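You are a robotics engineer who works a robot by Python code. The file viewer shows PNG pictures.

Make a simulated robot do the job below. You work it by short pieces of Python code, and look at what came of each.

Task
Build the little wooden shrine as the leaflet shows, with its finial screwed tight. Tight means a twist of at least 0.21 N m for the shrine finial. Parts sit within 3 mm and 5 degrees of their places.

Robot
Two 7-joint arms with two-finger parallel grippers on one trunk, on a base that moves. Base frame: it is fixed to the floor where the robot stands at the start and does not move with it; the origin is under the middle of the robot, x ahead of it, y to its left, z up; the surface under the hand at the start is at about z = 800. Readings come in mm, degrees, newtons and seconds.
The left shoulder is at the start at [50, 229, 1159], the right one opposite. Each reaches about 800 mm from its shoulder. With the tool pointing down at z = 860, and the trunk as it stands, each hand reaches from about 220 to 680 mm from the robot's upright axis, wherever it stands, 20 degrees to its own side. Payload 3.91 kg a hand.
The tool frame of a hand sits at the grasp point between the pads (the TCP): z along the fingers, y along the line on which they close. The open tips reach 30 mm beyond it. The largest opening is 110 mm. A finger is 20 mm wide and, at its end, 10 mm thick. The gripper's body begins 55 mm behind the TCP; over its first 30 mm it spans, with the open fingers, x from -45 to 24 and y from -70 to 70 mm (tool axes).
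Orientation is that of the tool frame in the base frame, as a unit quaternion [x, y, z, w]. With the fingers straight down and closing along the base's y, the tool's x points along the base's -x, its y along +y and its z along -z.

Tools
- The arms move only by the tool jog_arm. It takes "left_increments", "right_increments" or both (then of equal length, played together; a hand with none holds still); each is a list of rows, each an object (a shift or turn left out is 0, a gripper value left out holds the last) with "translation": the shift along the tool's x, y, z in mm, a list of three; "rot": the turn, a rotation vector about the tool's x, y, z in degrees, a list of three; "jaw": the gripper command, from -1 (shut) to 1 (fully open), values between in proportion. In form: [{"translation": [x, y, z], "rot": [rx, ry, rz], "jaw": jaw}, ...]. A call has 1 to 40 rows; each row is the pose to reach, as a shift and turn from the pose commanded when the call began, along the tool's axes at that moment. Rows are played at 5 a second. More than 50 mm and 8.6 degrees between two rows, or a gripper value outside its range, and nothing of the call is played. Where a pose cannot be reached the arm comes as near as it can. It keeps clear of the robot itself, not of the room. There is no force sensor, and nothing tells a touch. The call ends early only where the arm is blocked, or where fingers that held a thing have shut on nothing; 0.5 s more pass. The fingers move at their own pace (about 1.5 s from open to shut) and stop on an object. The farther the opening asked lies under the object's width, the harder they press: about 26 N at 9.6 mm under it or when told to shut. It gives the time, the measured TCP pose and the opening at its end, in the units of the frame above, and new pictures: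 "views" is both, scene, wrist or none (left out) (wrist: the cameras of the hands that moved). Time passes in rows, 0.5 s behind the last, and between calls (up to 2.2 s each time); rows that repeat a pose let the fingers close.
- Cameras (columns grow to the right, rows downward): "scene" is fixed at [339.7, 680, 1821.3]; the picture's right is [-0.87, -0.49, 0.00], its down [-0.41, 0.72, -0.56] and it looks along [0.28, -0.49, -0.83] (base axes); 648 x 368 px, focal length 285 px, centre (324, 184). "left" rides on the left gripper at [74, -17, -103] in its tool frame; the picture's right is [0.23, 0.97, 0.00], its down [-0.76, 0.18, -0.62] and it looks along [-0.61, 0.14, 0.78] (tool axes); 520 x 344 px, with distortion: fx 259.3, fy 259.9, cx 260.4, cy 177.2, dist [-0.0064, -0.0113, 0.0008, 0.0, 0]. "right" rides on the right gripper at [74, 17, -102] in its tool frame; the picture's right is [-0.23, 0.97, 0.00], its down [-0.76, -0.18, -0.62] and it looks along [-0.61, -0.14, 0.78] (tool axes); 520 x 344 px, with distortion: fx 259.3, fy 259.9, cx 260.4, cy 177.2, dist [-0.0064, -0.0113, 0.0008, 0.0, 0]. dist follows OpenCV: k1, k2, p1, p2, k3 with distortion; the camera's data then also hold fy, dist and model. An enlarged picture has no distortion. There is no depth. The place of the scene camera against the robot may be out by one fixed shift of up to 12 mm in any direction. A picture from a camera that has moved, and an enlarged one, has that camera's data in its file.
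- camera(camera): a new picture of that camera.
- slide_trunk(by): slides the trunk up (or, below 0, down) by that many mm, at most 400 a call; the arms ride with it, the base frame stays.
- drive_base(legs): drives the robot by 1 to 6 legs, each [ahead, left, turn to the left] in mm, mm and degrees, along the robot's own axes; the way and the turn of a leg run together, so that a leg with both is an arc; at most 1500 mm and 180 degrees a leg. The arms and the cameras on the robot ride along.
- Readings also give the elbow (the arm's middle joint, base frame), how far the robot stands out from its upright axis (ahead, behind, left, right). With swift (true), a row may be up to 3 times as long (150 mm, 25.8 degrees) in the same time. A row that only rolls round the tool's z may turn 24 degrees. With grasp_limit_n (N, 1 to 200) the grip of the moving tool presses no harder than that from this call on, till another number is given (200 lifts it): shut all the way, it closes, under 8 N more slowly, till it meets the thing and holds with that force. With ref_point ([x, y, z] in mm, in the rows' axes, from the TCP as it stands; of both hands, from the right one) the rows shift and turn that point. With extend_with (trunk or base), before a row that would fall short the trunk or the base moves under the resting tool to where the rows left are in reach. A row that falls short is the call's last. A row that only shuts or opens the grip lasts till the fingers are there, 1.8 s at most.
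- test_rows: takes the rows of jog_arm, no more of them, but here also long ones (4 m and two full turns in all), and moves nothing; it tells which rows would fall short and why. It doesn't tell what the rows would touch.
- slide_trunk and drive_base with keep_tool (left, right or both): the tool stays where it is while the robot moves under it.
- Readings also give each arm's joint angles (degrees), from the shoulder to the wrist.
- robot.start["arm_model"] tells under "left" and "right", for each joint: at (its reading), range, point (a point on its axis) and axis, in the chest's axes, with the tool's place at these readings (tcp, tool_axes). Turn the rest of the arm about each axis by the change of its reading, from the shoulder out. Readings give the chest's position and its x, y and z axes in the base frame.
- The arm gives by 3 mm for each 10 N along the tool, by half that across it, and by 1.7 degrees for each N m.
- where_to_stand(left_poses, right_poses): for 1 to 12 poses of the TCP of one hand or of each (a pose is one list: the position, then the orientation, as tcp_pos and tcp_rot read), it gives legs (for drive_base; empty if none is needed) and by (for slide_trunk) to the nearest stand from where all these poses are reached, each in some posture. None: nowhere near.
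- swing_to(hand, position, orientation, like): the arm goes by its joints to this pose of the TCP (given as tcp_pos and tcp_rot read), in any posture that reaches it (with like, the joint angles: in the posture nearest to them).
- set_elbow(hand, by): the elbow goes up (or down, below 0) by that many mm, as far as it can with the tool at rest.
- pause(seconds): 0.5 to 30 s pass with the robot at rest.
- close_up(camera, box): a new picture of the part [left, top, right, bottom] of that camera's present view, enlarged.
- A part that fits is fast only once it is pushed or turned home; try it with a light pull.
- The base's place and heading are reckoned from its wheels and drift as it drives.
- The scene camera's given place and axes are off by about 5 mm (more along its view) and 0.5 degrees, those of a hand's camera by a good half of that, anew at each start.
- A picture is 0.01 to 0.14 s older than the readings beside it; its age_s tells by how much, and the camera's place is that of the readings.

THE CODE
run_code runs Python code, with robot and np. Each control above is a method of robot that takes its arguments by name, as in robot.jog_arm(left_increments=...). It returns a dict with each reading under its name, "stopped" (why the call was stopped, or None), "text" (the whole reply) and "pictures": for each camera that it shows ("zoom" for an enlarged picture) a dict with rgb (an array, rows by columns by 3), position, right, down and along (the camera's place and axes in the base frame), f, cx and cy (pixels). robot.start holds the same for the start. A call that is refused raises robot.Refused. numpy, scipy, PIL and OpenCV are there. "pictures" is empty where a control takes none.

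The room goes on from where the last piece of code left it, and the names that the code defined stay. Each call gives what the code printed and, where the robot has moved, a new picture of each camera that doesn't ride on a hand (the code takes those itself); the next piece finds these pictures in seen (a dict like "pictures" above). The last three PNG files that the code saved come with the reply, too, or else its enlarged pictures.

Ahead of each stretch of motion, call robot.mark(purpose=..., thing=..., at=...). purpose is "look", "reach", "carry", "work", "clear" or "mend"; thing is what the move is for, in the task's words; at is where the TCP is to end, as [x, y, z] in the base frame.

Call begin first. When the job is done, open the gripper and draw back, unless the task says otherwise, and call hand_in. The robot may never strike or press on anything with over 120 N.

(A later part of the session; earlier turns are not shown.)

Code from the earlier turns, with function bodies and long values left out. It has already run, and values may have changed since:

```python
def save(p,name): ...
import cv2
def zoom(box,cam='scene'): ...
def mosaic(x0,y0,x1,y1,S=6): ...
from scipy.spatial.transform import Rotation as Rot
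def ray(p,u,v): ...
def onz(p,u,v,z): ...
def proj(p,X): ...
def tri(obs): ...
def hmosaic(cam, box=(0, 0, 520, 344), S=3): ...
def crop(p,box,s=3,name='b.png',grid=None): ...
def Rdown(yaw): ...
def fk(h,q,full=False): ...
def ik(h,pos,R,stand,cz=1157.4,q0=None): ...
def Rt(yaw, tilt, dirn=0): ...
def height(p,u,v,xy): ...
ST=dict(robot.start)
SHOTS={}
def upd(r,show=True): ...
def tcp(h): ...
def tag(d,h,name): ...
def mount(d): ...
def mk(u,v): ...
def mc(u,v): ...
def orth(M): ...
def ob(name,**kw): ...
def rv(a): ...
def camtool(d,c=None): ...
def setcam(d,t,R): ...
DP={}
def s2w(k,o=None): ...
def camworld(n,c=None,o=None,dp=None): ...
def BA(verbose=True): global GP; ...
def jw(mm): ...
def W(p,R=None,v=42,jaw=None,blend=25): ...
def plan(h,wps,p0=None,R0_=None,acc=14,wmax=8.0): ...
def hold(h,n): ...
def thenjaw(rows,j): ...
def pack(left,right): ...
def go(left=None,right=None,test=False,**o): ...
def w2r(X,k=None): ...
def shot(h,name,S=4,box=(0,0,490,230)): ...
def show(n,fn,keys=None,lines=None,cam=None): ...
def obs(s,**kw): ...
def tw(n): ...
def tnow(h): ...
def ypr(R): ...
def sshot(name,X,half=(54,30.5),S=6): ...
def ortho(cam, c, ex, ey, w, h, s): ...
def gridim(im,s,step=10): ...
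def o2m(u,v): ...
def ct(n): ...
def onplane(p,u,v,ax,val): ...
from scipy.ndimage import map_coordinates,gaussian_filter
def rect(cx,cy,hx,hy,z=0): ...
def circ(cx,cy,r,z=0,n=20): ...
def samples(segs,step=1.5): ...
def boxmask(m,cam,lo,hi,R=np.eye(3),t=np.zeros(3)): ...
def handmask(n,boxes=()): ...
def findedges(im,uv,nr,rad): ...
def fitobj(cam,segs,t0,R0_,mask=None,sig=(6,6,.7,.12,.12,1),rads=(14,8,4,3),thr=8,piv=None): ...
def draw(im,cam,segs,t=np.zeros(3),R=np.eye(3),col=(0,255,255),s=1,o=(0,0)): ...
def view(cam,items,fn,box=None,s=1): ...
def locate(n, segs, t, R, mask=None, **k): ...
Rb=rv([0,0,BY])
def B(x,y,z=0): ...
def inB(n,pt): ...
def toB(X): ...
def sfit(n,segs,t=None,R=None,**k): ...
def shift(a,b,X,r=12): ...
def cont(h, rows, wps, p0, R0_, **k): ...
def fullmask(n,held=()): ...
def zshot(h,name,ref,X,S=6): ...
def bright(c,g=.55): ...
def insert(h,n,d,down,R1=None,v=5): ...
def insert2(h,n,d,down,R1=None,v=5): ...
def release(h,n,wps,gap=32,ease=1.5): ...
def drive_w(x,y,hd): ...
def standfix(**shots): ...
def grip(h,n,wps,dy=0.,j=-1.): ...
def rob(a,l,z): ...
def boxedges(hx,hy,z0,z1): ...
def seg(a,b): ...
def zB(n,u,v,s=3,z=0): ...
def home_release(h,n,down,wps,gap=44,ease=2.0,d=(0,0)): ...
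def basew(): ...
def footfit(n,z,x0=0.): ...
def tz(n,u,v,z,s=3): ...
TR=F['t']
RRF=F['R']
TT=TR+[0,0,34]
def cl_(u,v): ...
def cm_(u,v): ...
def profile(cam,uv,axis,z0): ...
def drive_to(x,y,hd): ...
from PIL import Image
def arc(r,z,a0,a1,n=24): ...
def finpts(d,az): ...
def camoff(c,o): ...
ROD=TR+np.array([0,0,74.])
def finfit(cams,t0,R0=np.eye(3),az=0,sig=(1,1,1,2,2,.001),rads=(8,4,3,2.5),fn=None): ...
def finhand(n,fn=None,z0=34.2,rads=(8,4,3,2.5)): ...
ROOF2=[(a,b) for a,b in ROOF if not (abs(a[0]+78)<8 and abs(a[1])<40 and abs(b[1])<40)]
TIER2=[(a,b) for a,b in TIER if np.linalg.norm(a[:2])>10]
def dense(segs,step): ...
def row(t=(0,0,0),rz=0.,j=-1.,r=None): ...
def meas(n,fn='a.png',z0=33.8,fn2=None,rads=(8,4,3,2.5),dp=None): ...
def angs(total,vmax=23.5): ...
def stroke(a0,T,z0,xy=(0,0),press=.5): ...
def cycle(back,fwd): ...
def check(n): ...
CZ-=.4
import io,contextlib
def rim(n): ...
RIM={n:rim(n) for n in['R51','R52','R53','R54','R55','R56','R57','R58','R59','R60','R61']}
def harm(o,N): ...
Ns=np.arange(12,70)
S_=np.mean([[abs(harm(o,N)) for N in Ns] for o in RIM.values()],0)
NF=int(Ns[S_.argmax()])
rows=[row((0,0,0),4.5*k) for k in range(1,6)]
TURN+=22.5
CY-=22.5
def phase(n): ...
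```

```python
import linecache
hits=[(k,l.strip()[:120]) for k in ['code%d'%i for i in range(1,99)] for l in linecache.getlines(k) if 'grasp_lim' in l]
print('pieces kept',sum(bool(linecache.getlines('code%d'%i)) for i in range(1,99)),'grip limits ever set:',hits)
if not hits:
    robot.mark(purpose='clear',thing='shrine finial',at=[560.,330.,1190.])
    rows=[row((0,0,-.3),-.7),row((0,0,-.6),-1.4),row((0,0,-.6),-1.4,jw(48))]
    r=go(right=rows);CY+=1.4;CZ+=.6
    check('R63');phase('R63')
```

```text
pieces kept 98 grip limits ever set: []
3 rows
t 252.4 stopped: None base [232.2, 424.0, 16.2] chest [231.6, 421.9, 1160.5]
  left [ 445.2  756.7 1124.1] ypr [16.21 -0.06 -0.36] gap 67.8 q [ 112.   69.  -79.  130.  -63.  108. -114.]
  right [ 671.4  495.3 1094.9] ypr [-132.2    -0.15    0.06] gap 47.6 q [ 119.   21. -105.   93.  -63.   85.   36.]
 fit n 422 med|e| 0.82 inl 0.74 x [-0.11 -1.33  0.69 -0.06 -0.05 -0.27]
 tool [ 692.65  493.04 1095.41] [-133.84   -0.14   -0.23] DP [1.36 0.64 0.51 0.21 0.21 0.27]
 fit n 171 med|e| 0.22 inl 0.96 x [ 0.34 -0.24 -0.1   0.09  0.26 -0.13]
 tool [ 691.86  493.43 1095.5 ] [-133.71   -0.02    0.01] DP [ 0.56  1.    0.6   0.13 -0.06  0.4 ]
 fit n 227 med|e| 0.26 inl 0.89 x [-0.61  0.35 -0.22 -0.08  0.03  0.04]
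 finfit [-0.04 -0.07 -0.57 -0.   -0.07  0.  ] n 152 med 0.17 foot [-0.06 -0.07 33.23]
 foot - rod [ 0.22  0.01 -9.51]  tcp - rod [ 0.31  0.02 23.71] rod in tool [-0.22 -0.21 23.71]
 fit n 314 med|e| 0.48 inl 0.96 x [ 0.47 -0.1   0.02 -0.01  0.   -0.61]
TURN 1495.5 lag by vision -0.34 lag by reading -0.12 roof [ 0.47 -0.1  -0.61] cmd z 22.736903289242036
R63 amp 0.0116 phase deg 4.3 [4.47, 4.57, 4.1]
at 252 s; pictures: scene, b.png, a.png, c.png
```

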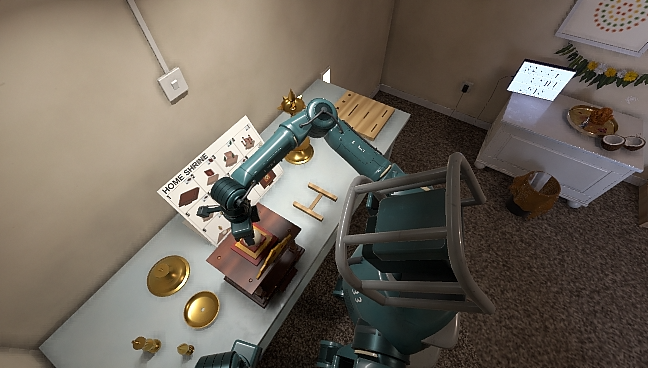

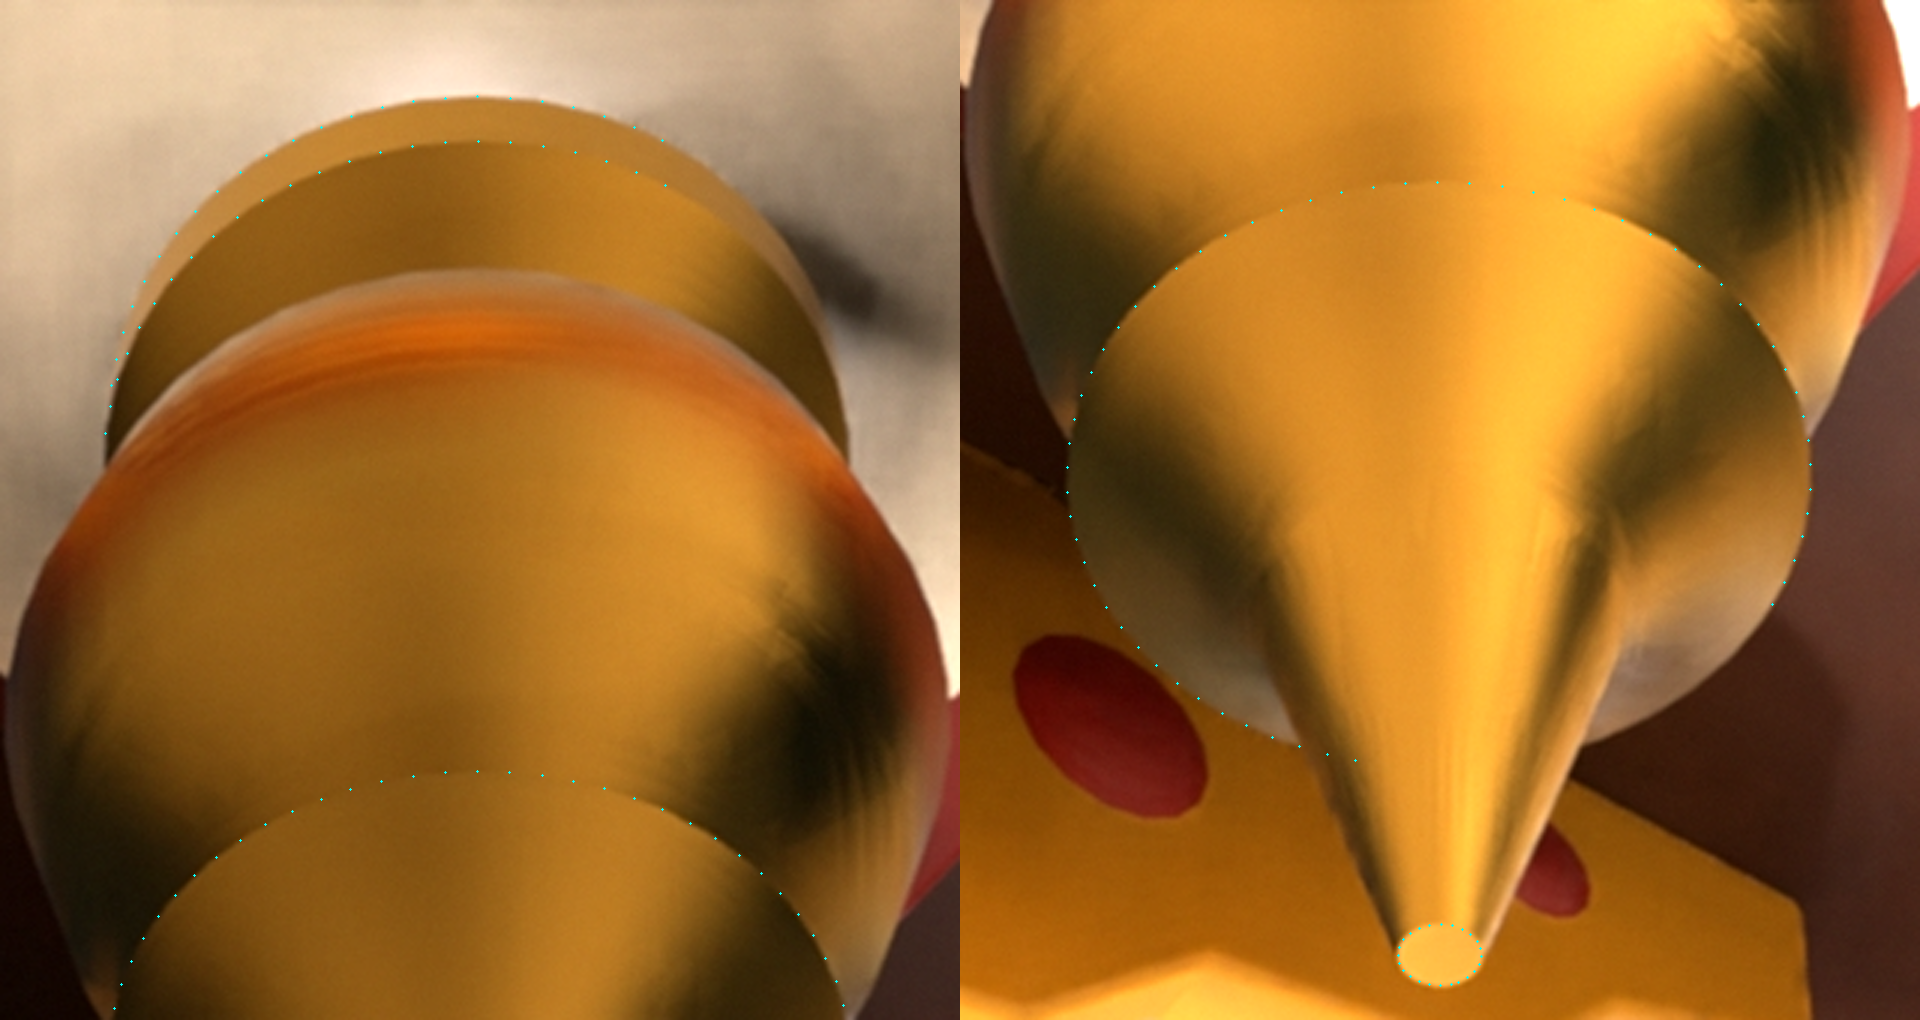

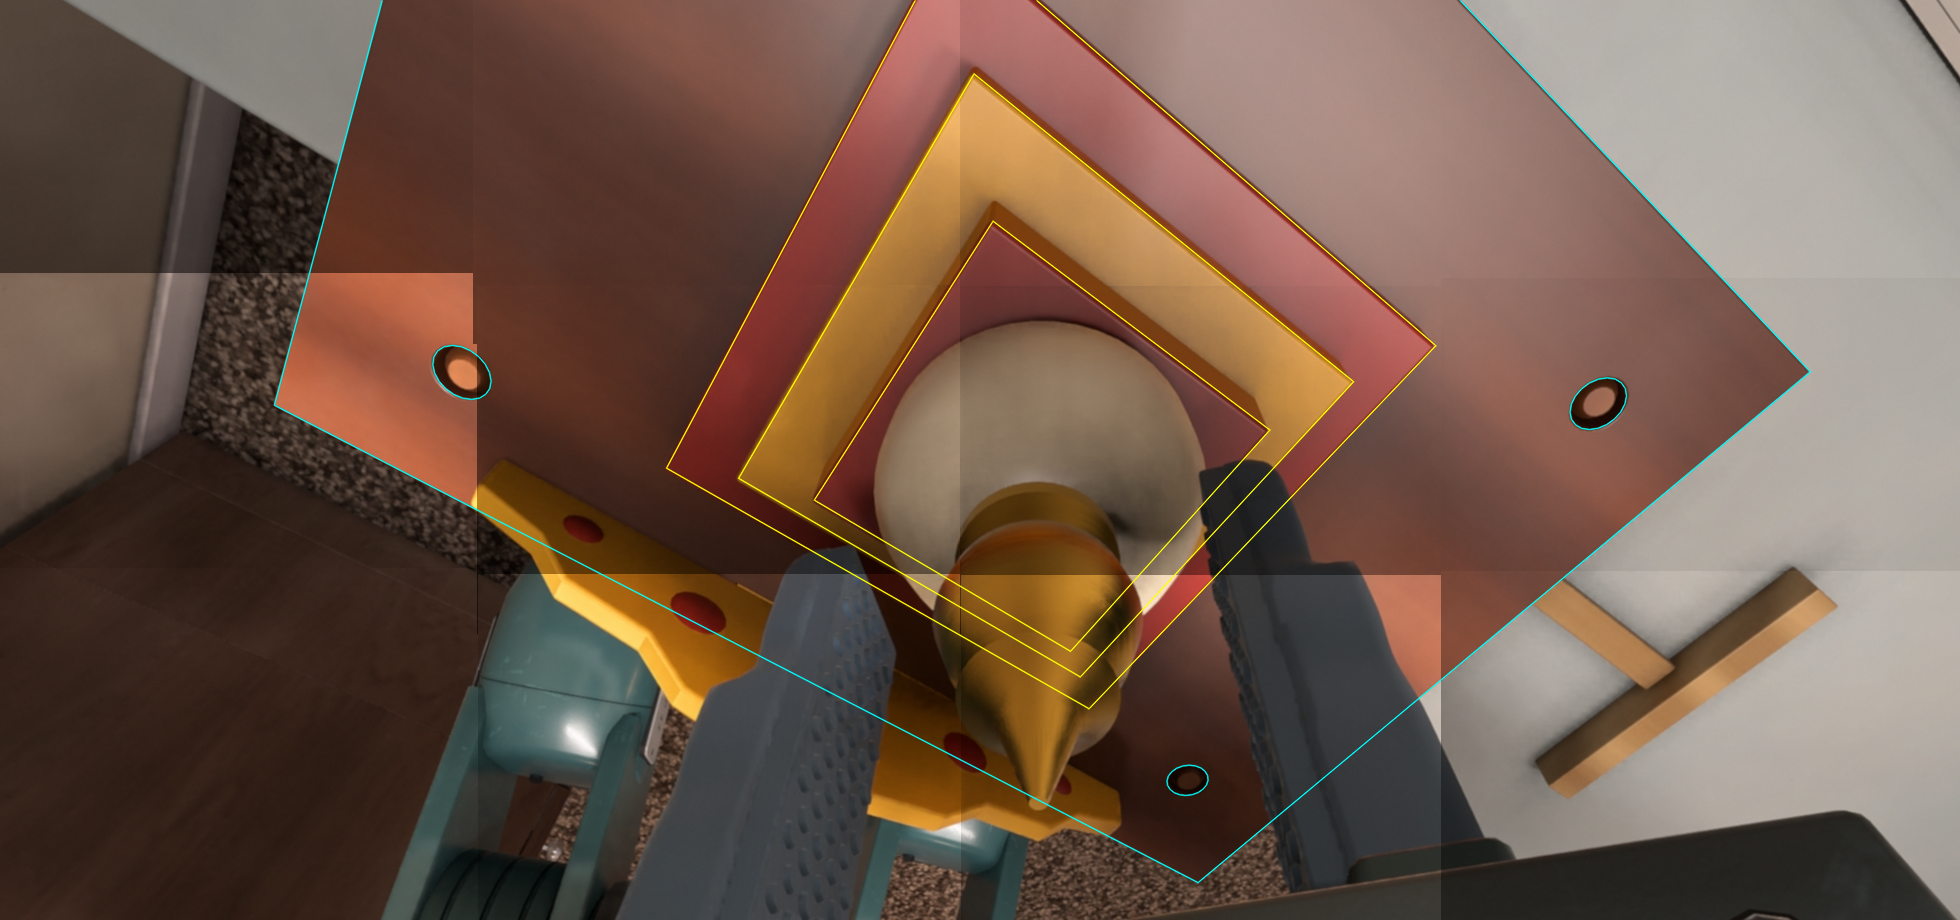

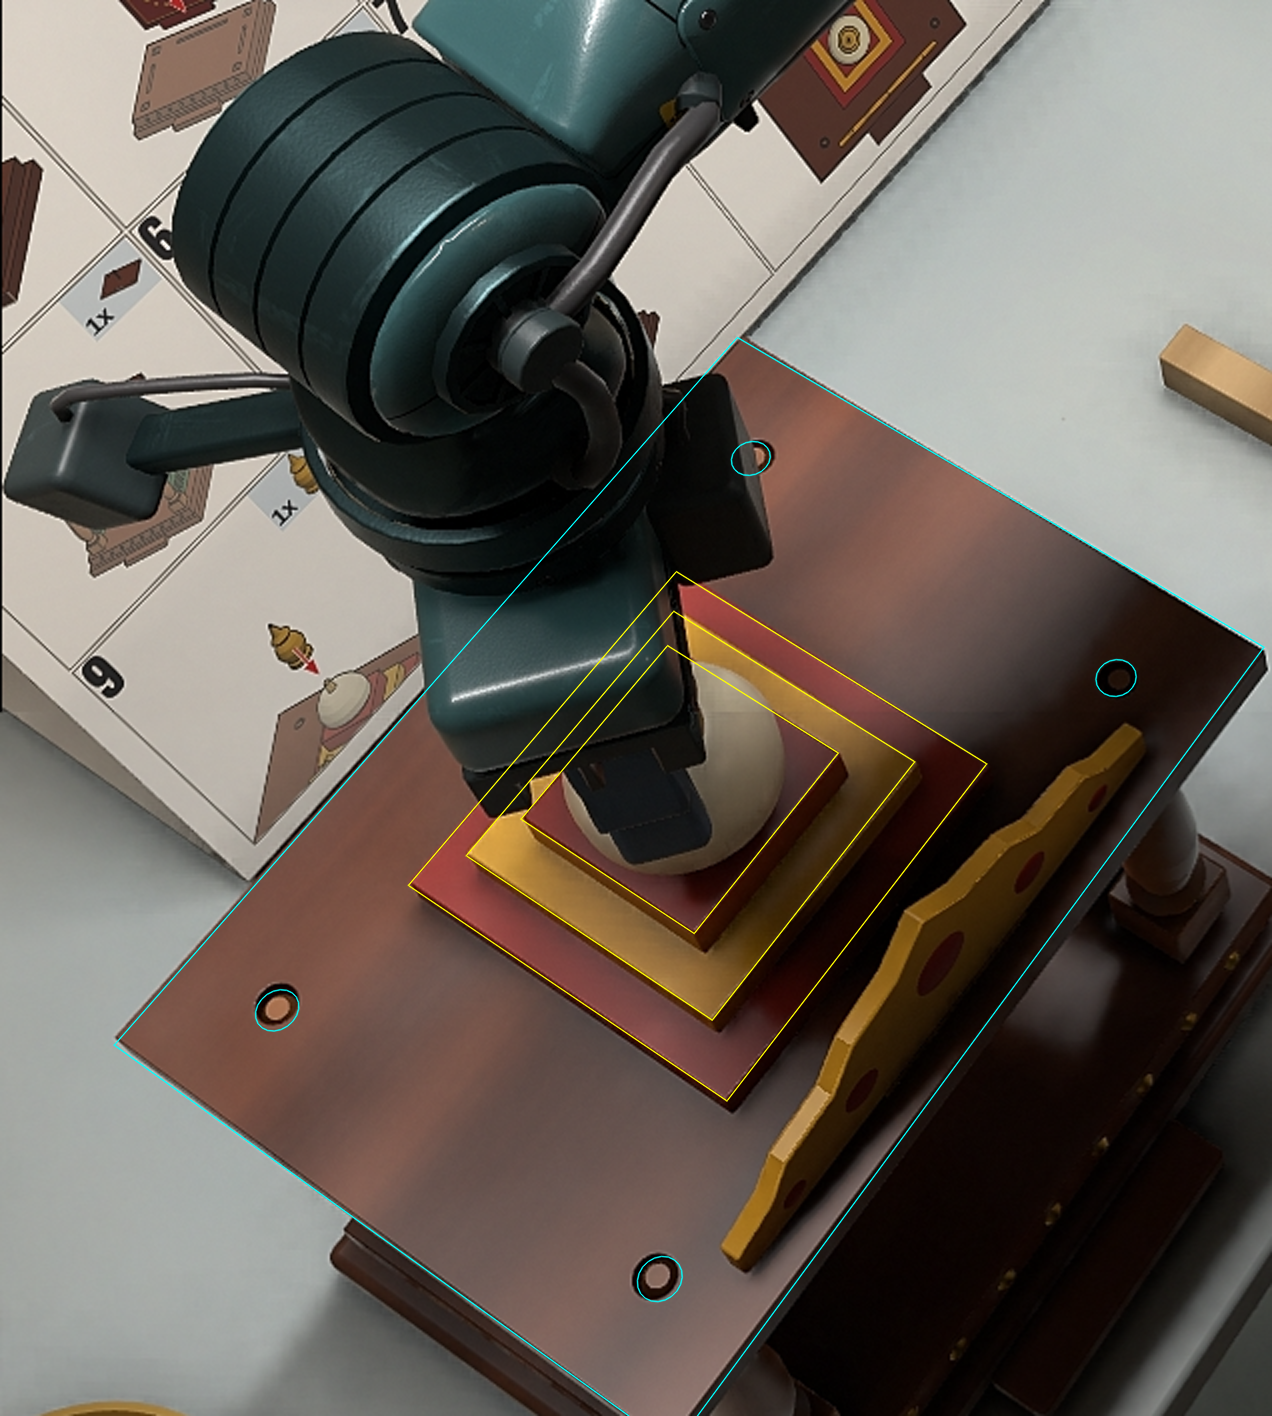

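```python
robot.mark(purpose='clear',thing='shrine finial',at=[610.,270.,1175.])
p,R=tw('R63');y=ypr(R)[0]-.6
rows=plan('right',[W(p+[0,0,82],y,v=30,jaw=jw(70),blend=18),W((610,270,1175),y,jaw=jw(80))],p,Rdown(y))
t=go(right=rows,test=True)
if 'every row' in t['text']:
    r=go(right=rows)
    c=sshot('S64',B(0,0,110),half=(54,60));F=fitobj(c,ROOF2,TR,RRF,None,rads=(8,5,3,2),sig=(2,2,1,.3,.3,2))
    print('roof in base frame',toB(F['t']),Rot.from_matrix(Rb.T@F['R']).as_rotvec(degrees=True))
    T=fitobj(c,TIER2,TT,F['R'],None,rads=(5,3,2),sig=(2,2,.5,.1,.1,2))
    print('tier in base frame',toB(T['t']),Rot.from_matrix(Rb.T@T['R']).as_rotvec(degrees=True))
    Image.fromarray(cv2.resize((255*(c['rgb']/255.)**.7).astype(np.uint8),None,fx=2,fy=2,interpolation=cv2.INTER_CUBIC)).save('a.png')
    shot('left','L64');DP['L64']=np.zeros(6);Image.fromarray((255*(SHOTS['L64']['rgb']/255.)**.7).astype(np.uint8)).save('b.png')
    now=robot.camera(camera='scene')['pictures']['scene']['rgb'];st=robot.start['pictures']['scene']['rgb']
    Image.fromarray(cv2.resize(np.hstack([st[60:,20:420],now[60:,20:420]]),None,fx=2.4,fy=2.4,interpolation=cv2.INTER_CUBIC)).save('c.png')
    print([n for n,d in SHOTS.items() if d['hand']=='scene'])
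```

```text
11 rows: every row is in reach
11 rows
t 255.0 stopped: None base [232.2, 424.0, 16.2] chest [231.4, 422.2, 1159.5]
  left [ 445.2  756.7 1124. ] ypr [16.21 -0.06 -0.36] gap 67.8 q [ 112.   69.  -79.  130.  -63.  108. -114.]
  right [ 597.5  270.3 1173.9] ypr [-132.2    -0.26    0.01] gap 80.0 q [ 137.   62. -100.  122.  -54.  105.   31.]
 fit n 360 med|e| 0.34 inl 0.98 x [ 0.58 -0.46  0.02  0.21 -0.19 -0.45]
roof in base frame [  0.63  -0.04 161.82] [ 0.22 -0.18 -0.42]
 fit n 360 med|e| 0.22 inl 0.94 x [-0.16 -0.48 -0.17  0.05  0.04 -0.03]
tier in base frame [ -0.12  -0.1  195.63] [ 0.26 -0.14 -0.45]
['MO', 'S4', 'S8', 'S9', 'S10', 'S11', 'S12', 'S13', 'S14', 'S16', 'S21', 'S24', 'S30', 'S35', 'S36', 'S37', 'S40', 'S41', 'S43', 'S45', 'Sfin', 'S50', 'S57', 'S58', 'S59', 'S60', 'S61', 'S62', 'S63', 'S64']
at 255 s; pictures: scene, a.png, b.png, c.png
```

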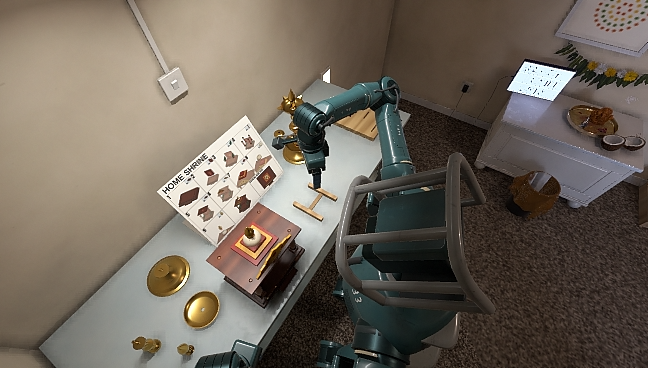

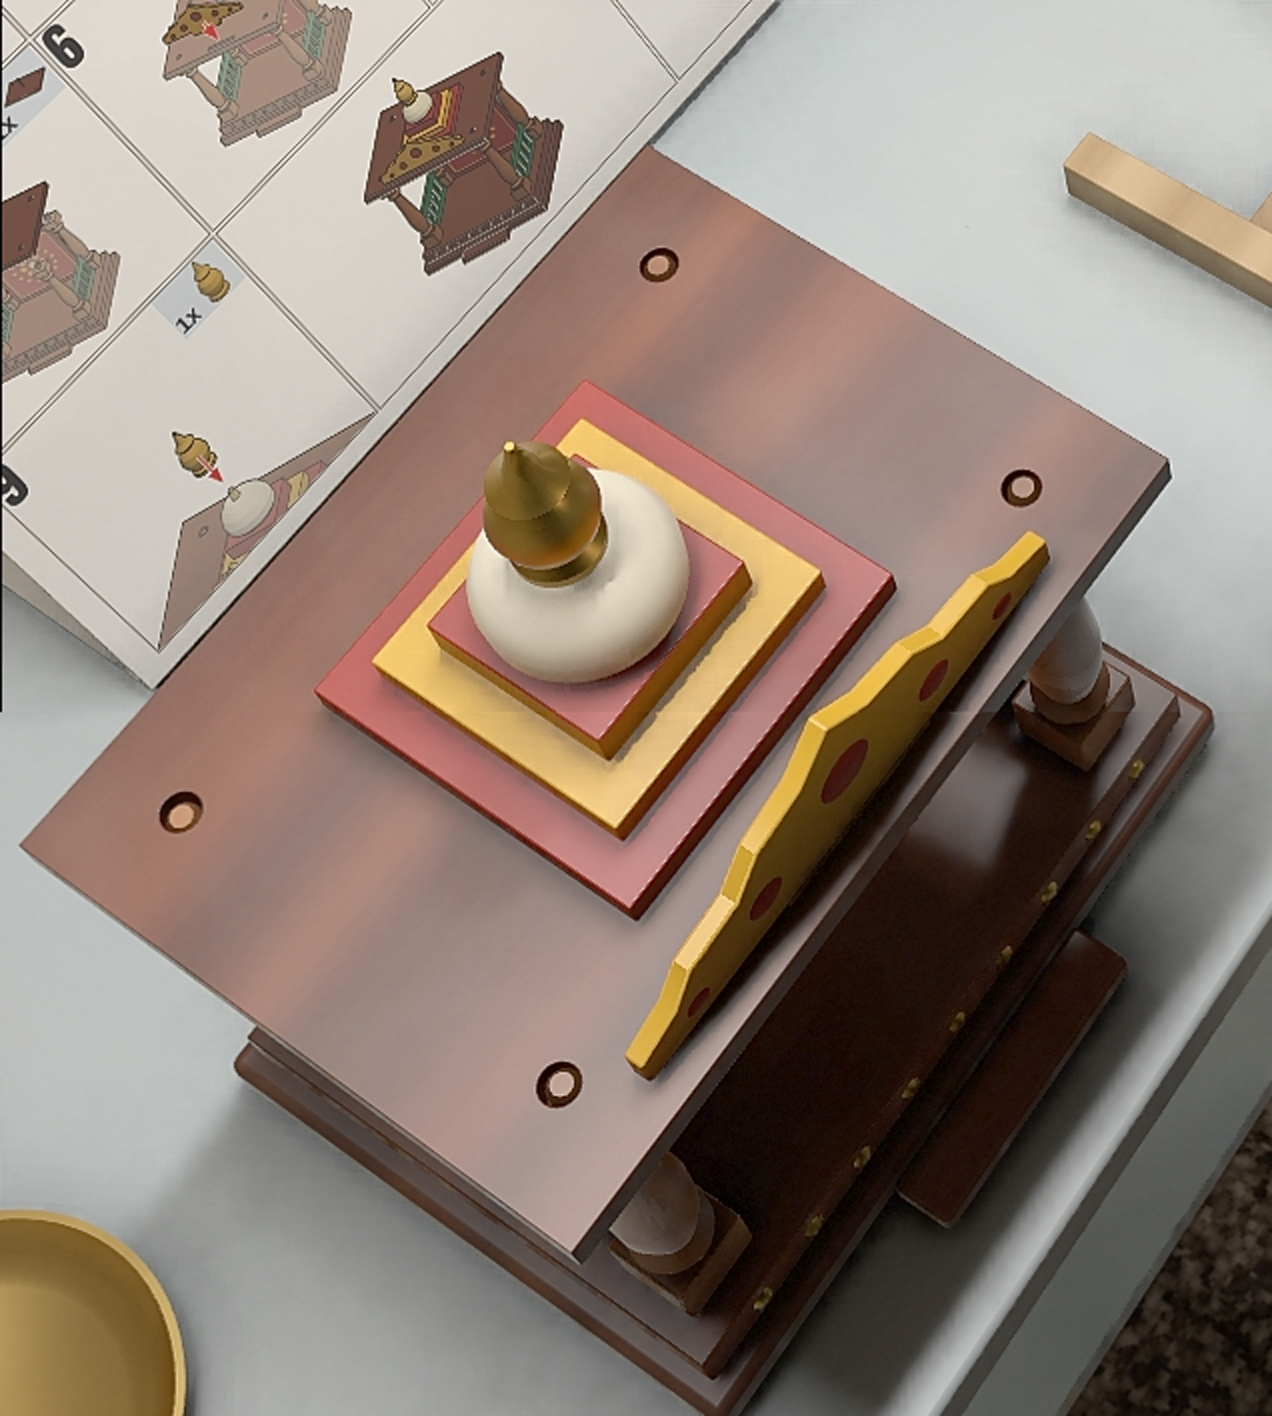

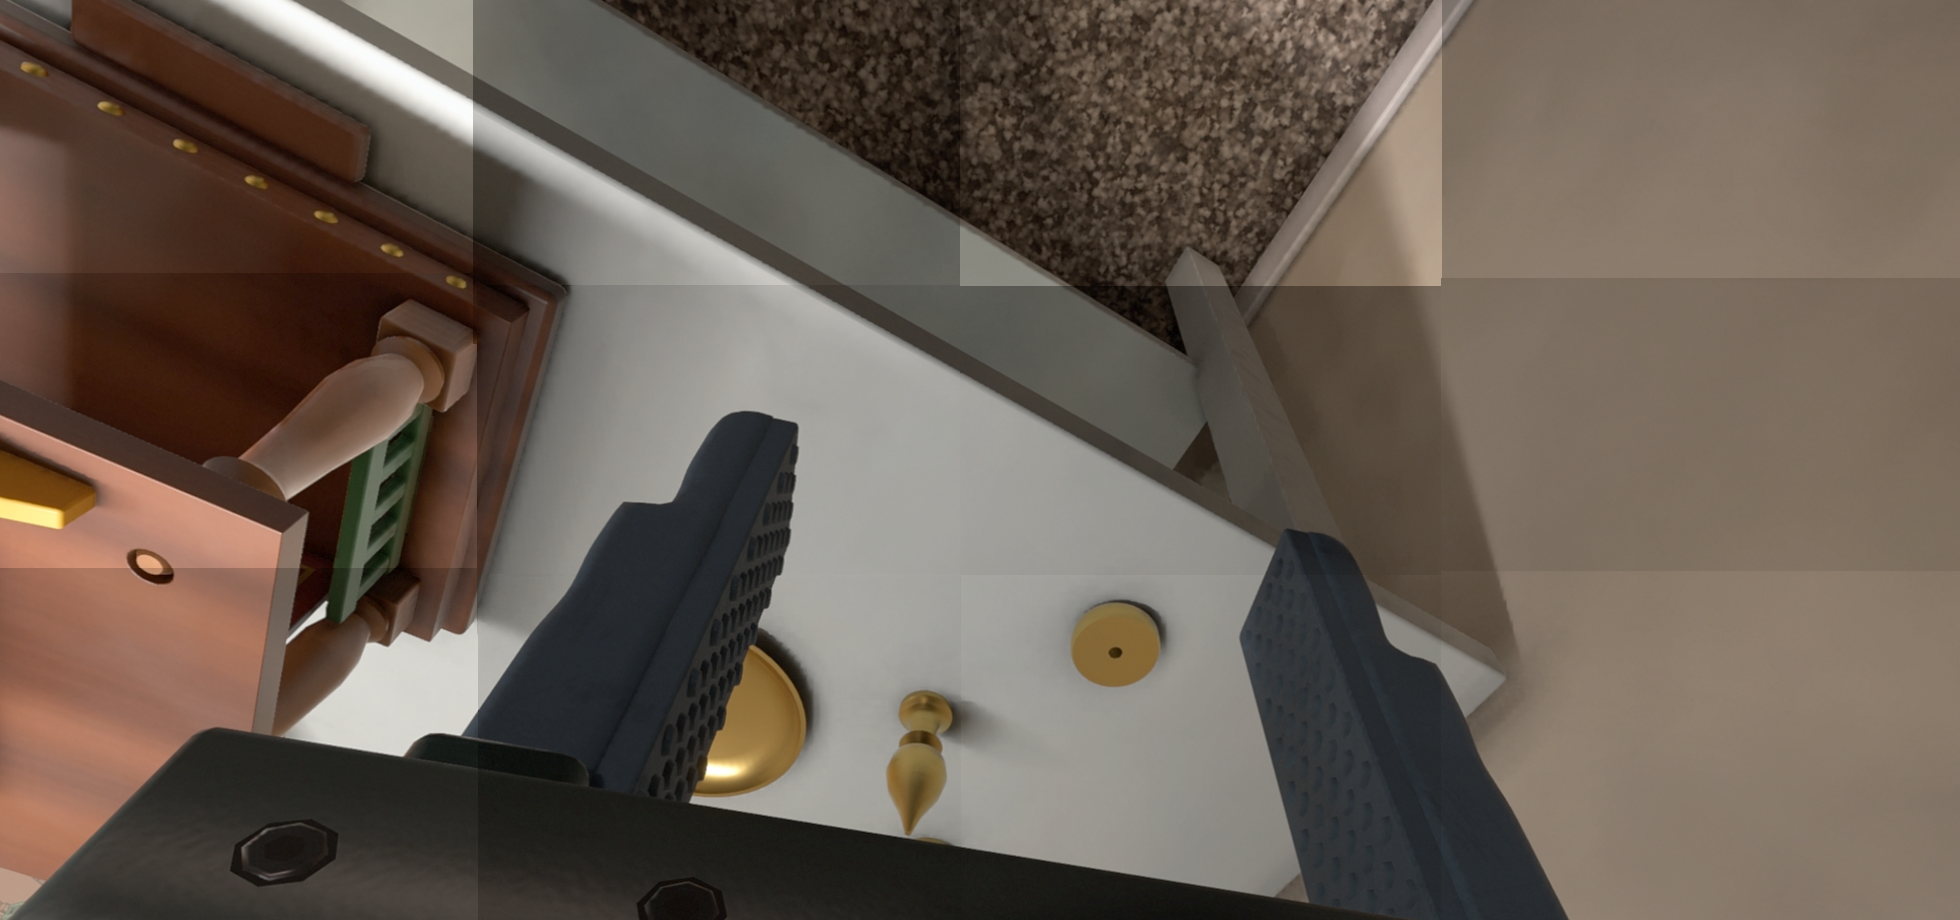

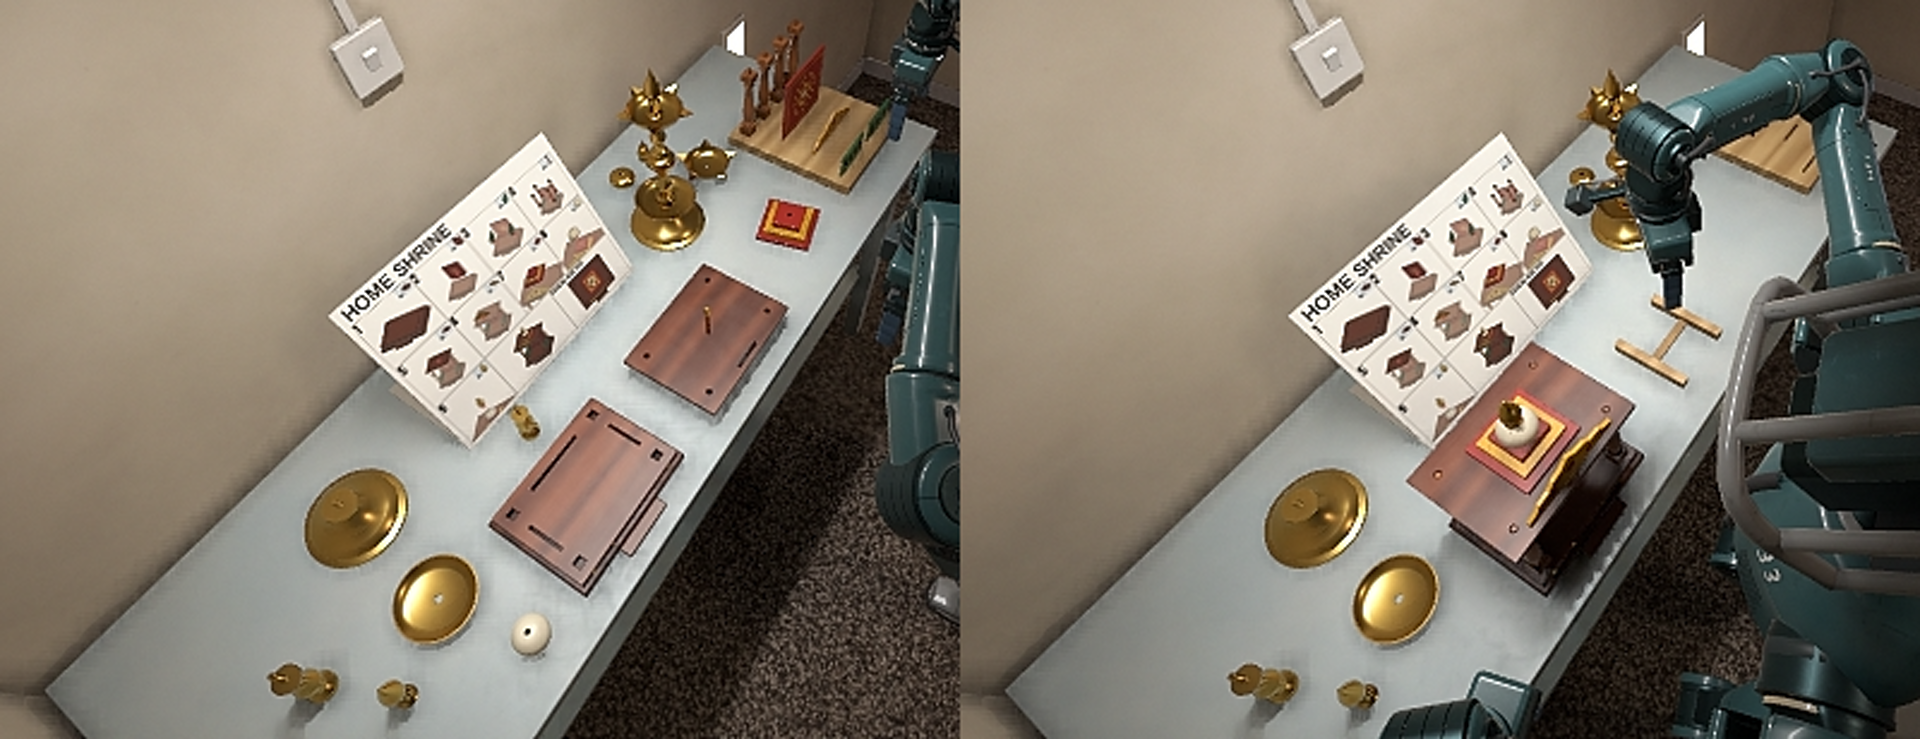

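```python
for nm,X in dict(baseFL=B(-75,105,0),baseFR=B(-80,-110,0),step=B(-105,40,-25),pillarFL=B(-68,92,14),pillarFR=B(-68,-92,14),crest=B(-78,0,205),roofFL=B(-62,92,162),roofBR=B(62,-92,162)).items():
    for a in ('S45','S43','S59'):
        try: print(nm,a,shift(a,'S64',X));break
        except Exception as e: pass
c=camworld('S64')
view(c,[(circ(0,0,12,0,40)+circ(0,0,10,34,40)+circ(0,0,1,52),ROD+[.5,-.1,-10],np.eye(3))],'a.png',box=(210,200,370,360),s=7)
print(ST['right_elbow'],ST['left_finger_gap'],ST['right_finger_gap'])
```

```text
baseFL S45 [-0.27 -0.21  0.96]
baseFR S45 [-0.02  0.15  0.98]
step S45 [-0.19 -0.39  0.95]
pillarFL S45 [-0.36  0.08  0.81]
pillarFR S45 [ 1.29 -0.78  0.91]
crest S45 [-0.93  0.77  1.  ]
roofFL S45 [-1.74 -0.6   0.93]
roofBR S45 [ 1.41 -0.45  0.88]
[524.6, -4.2, 1275.8] 67.8 80.0
at 255 s; pictures: a.png
```

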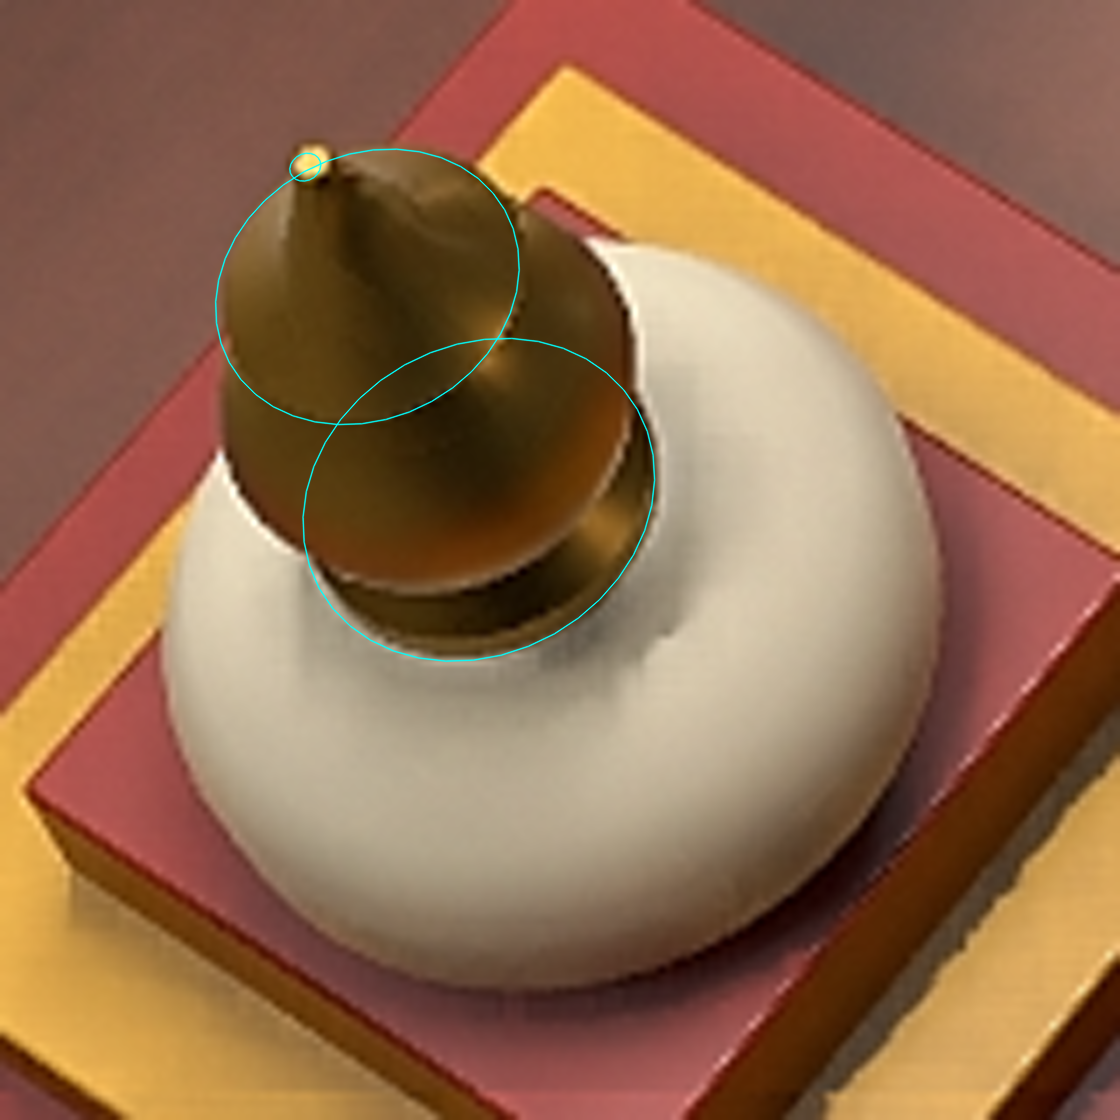

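Request:
hand_in()

```text
Handed in.
```

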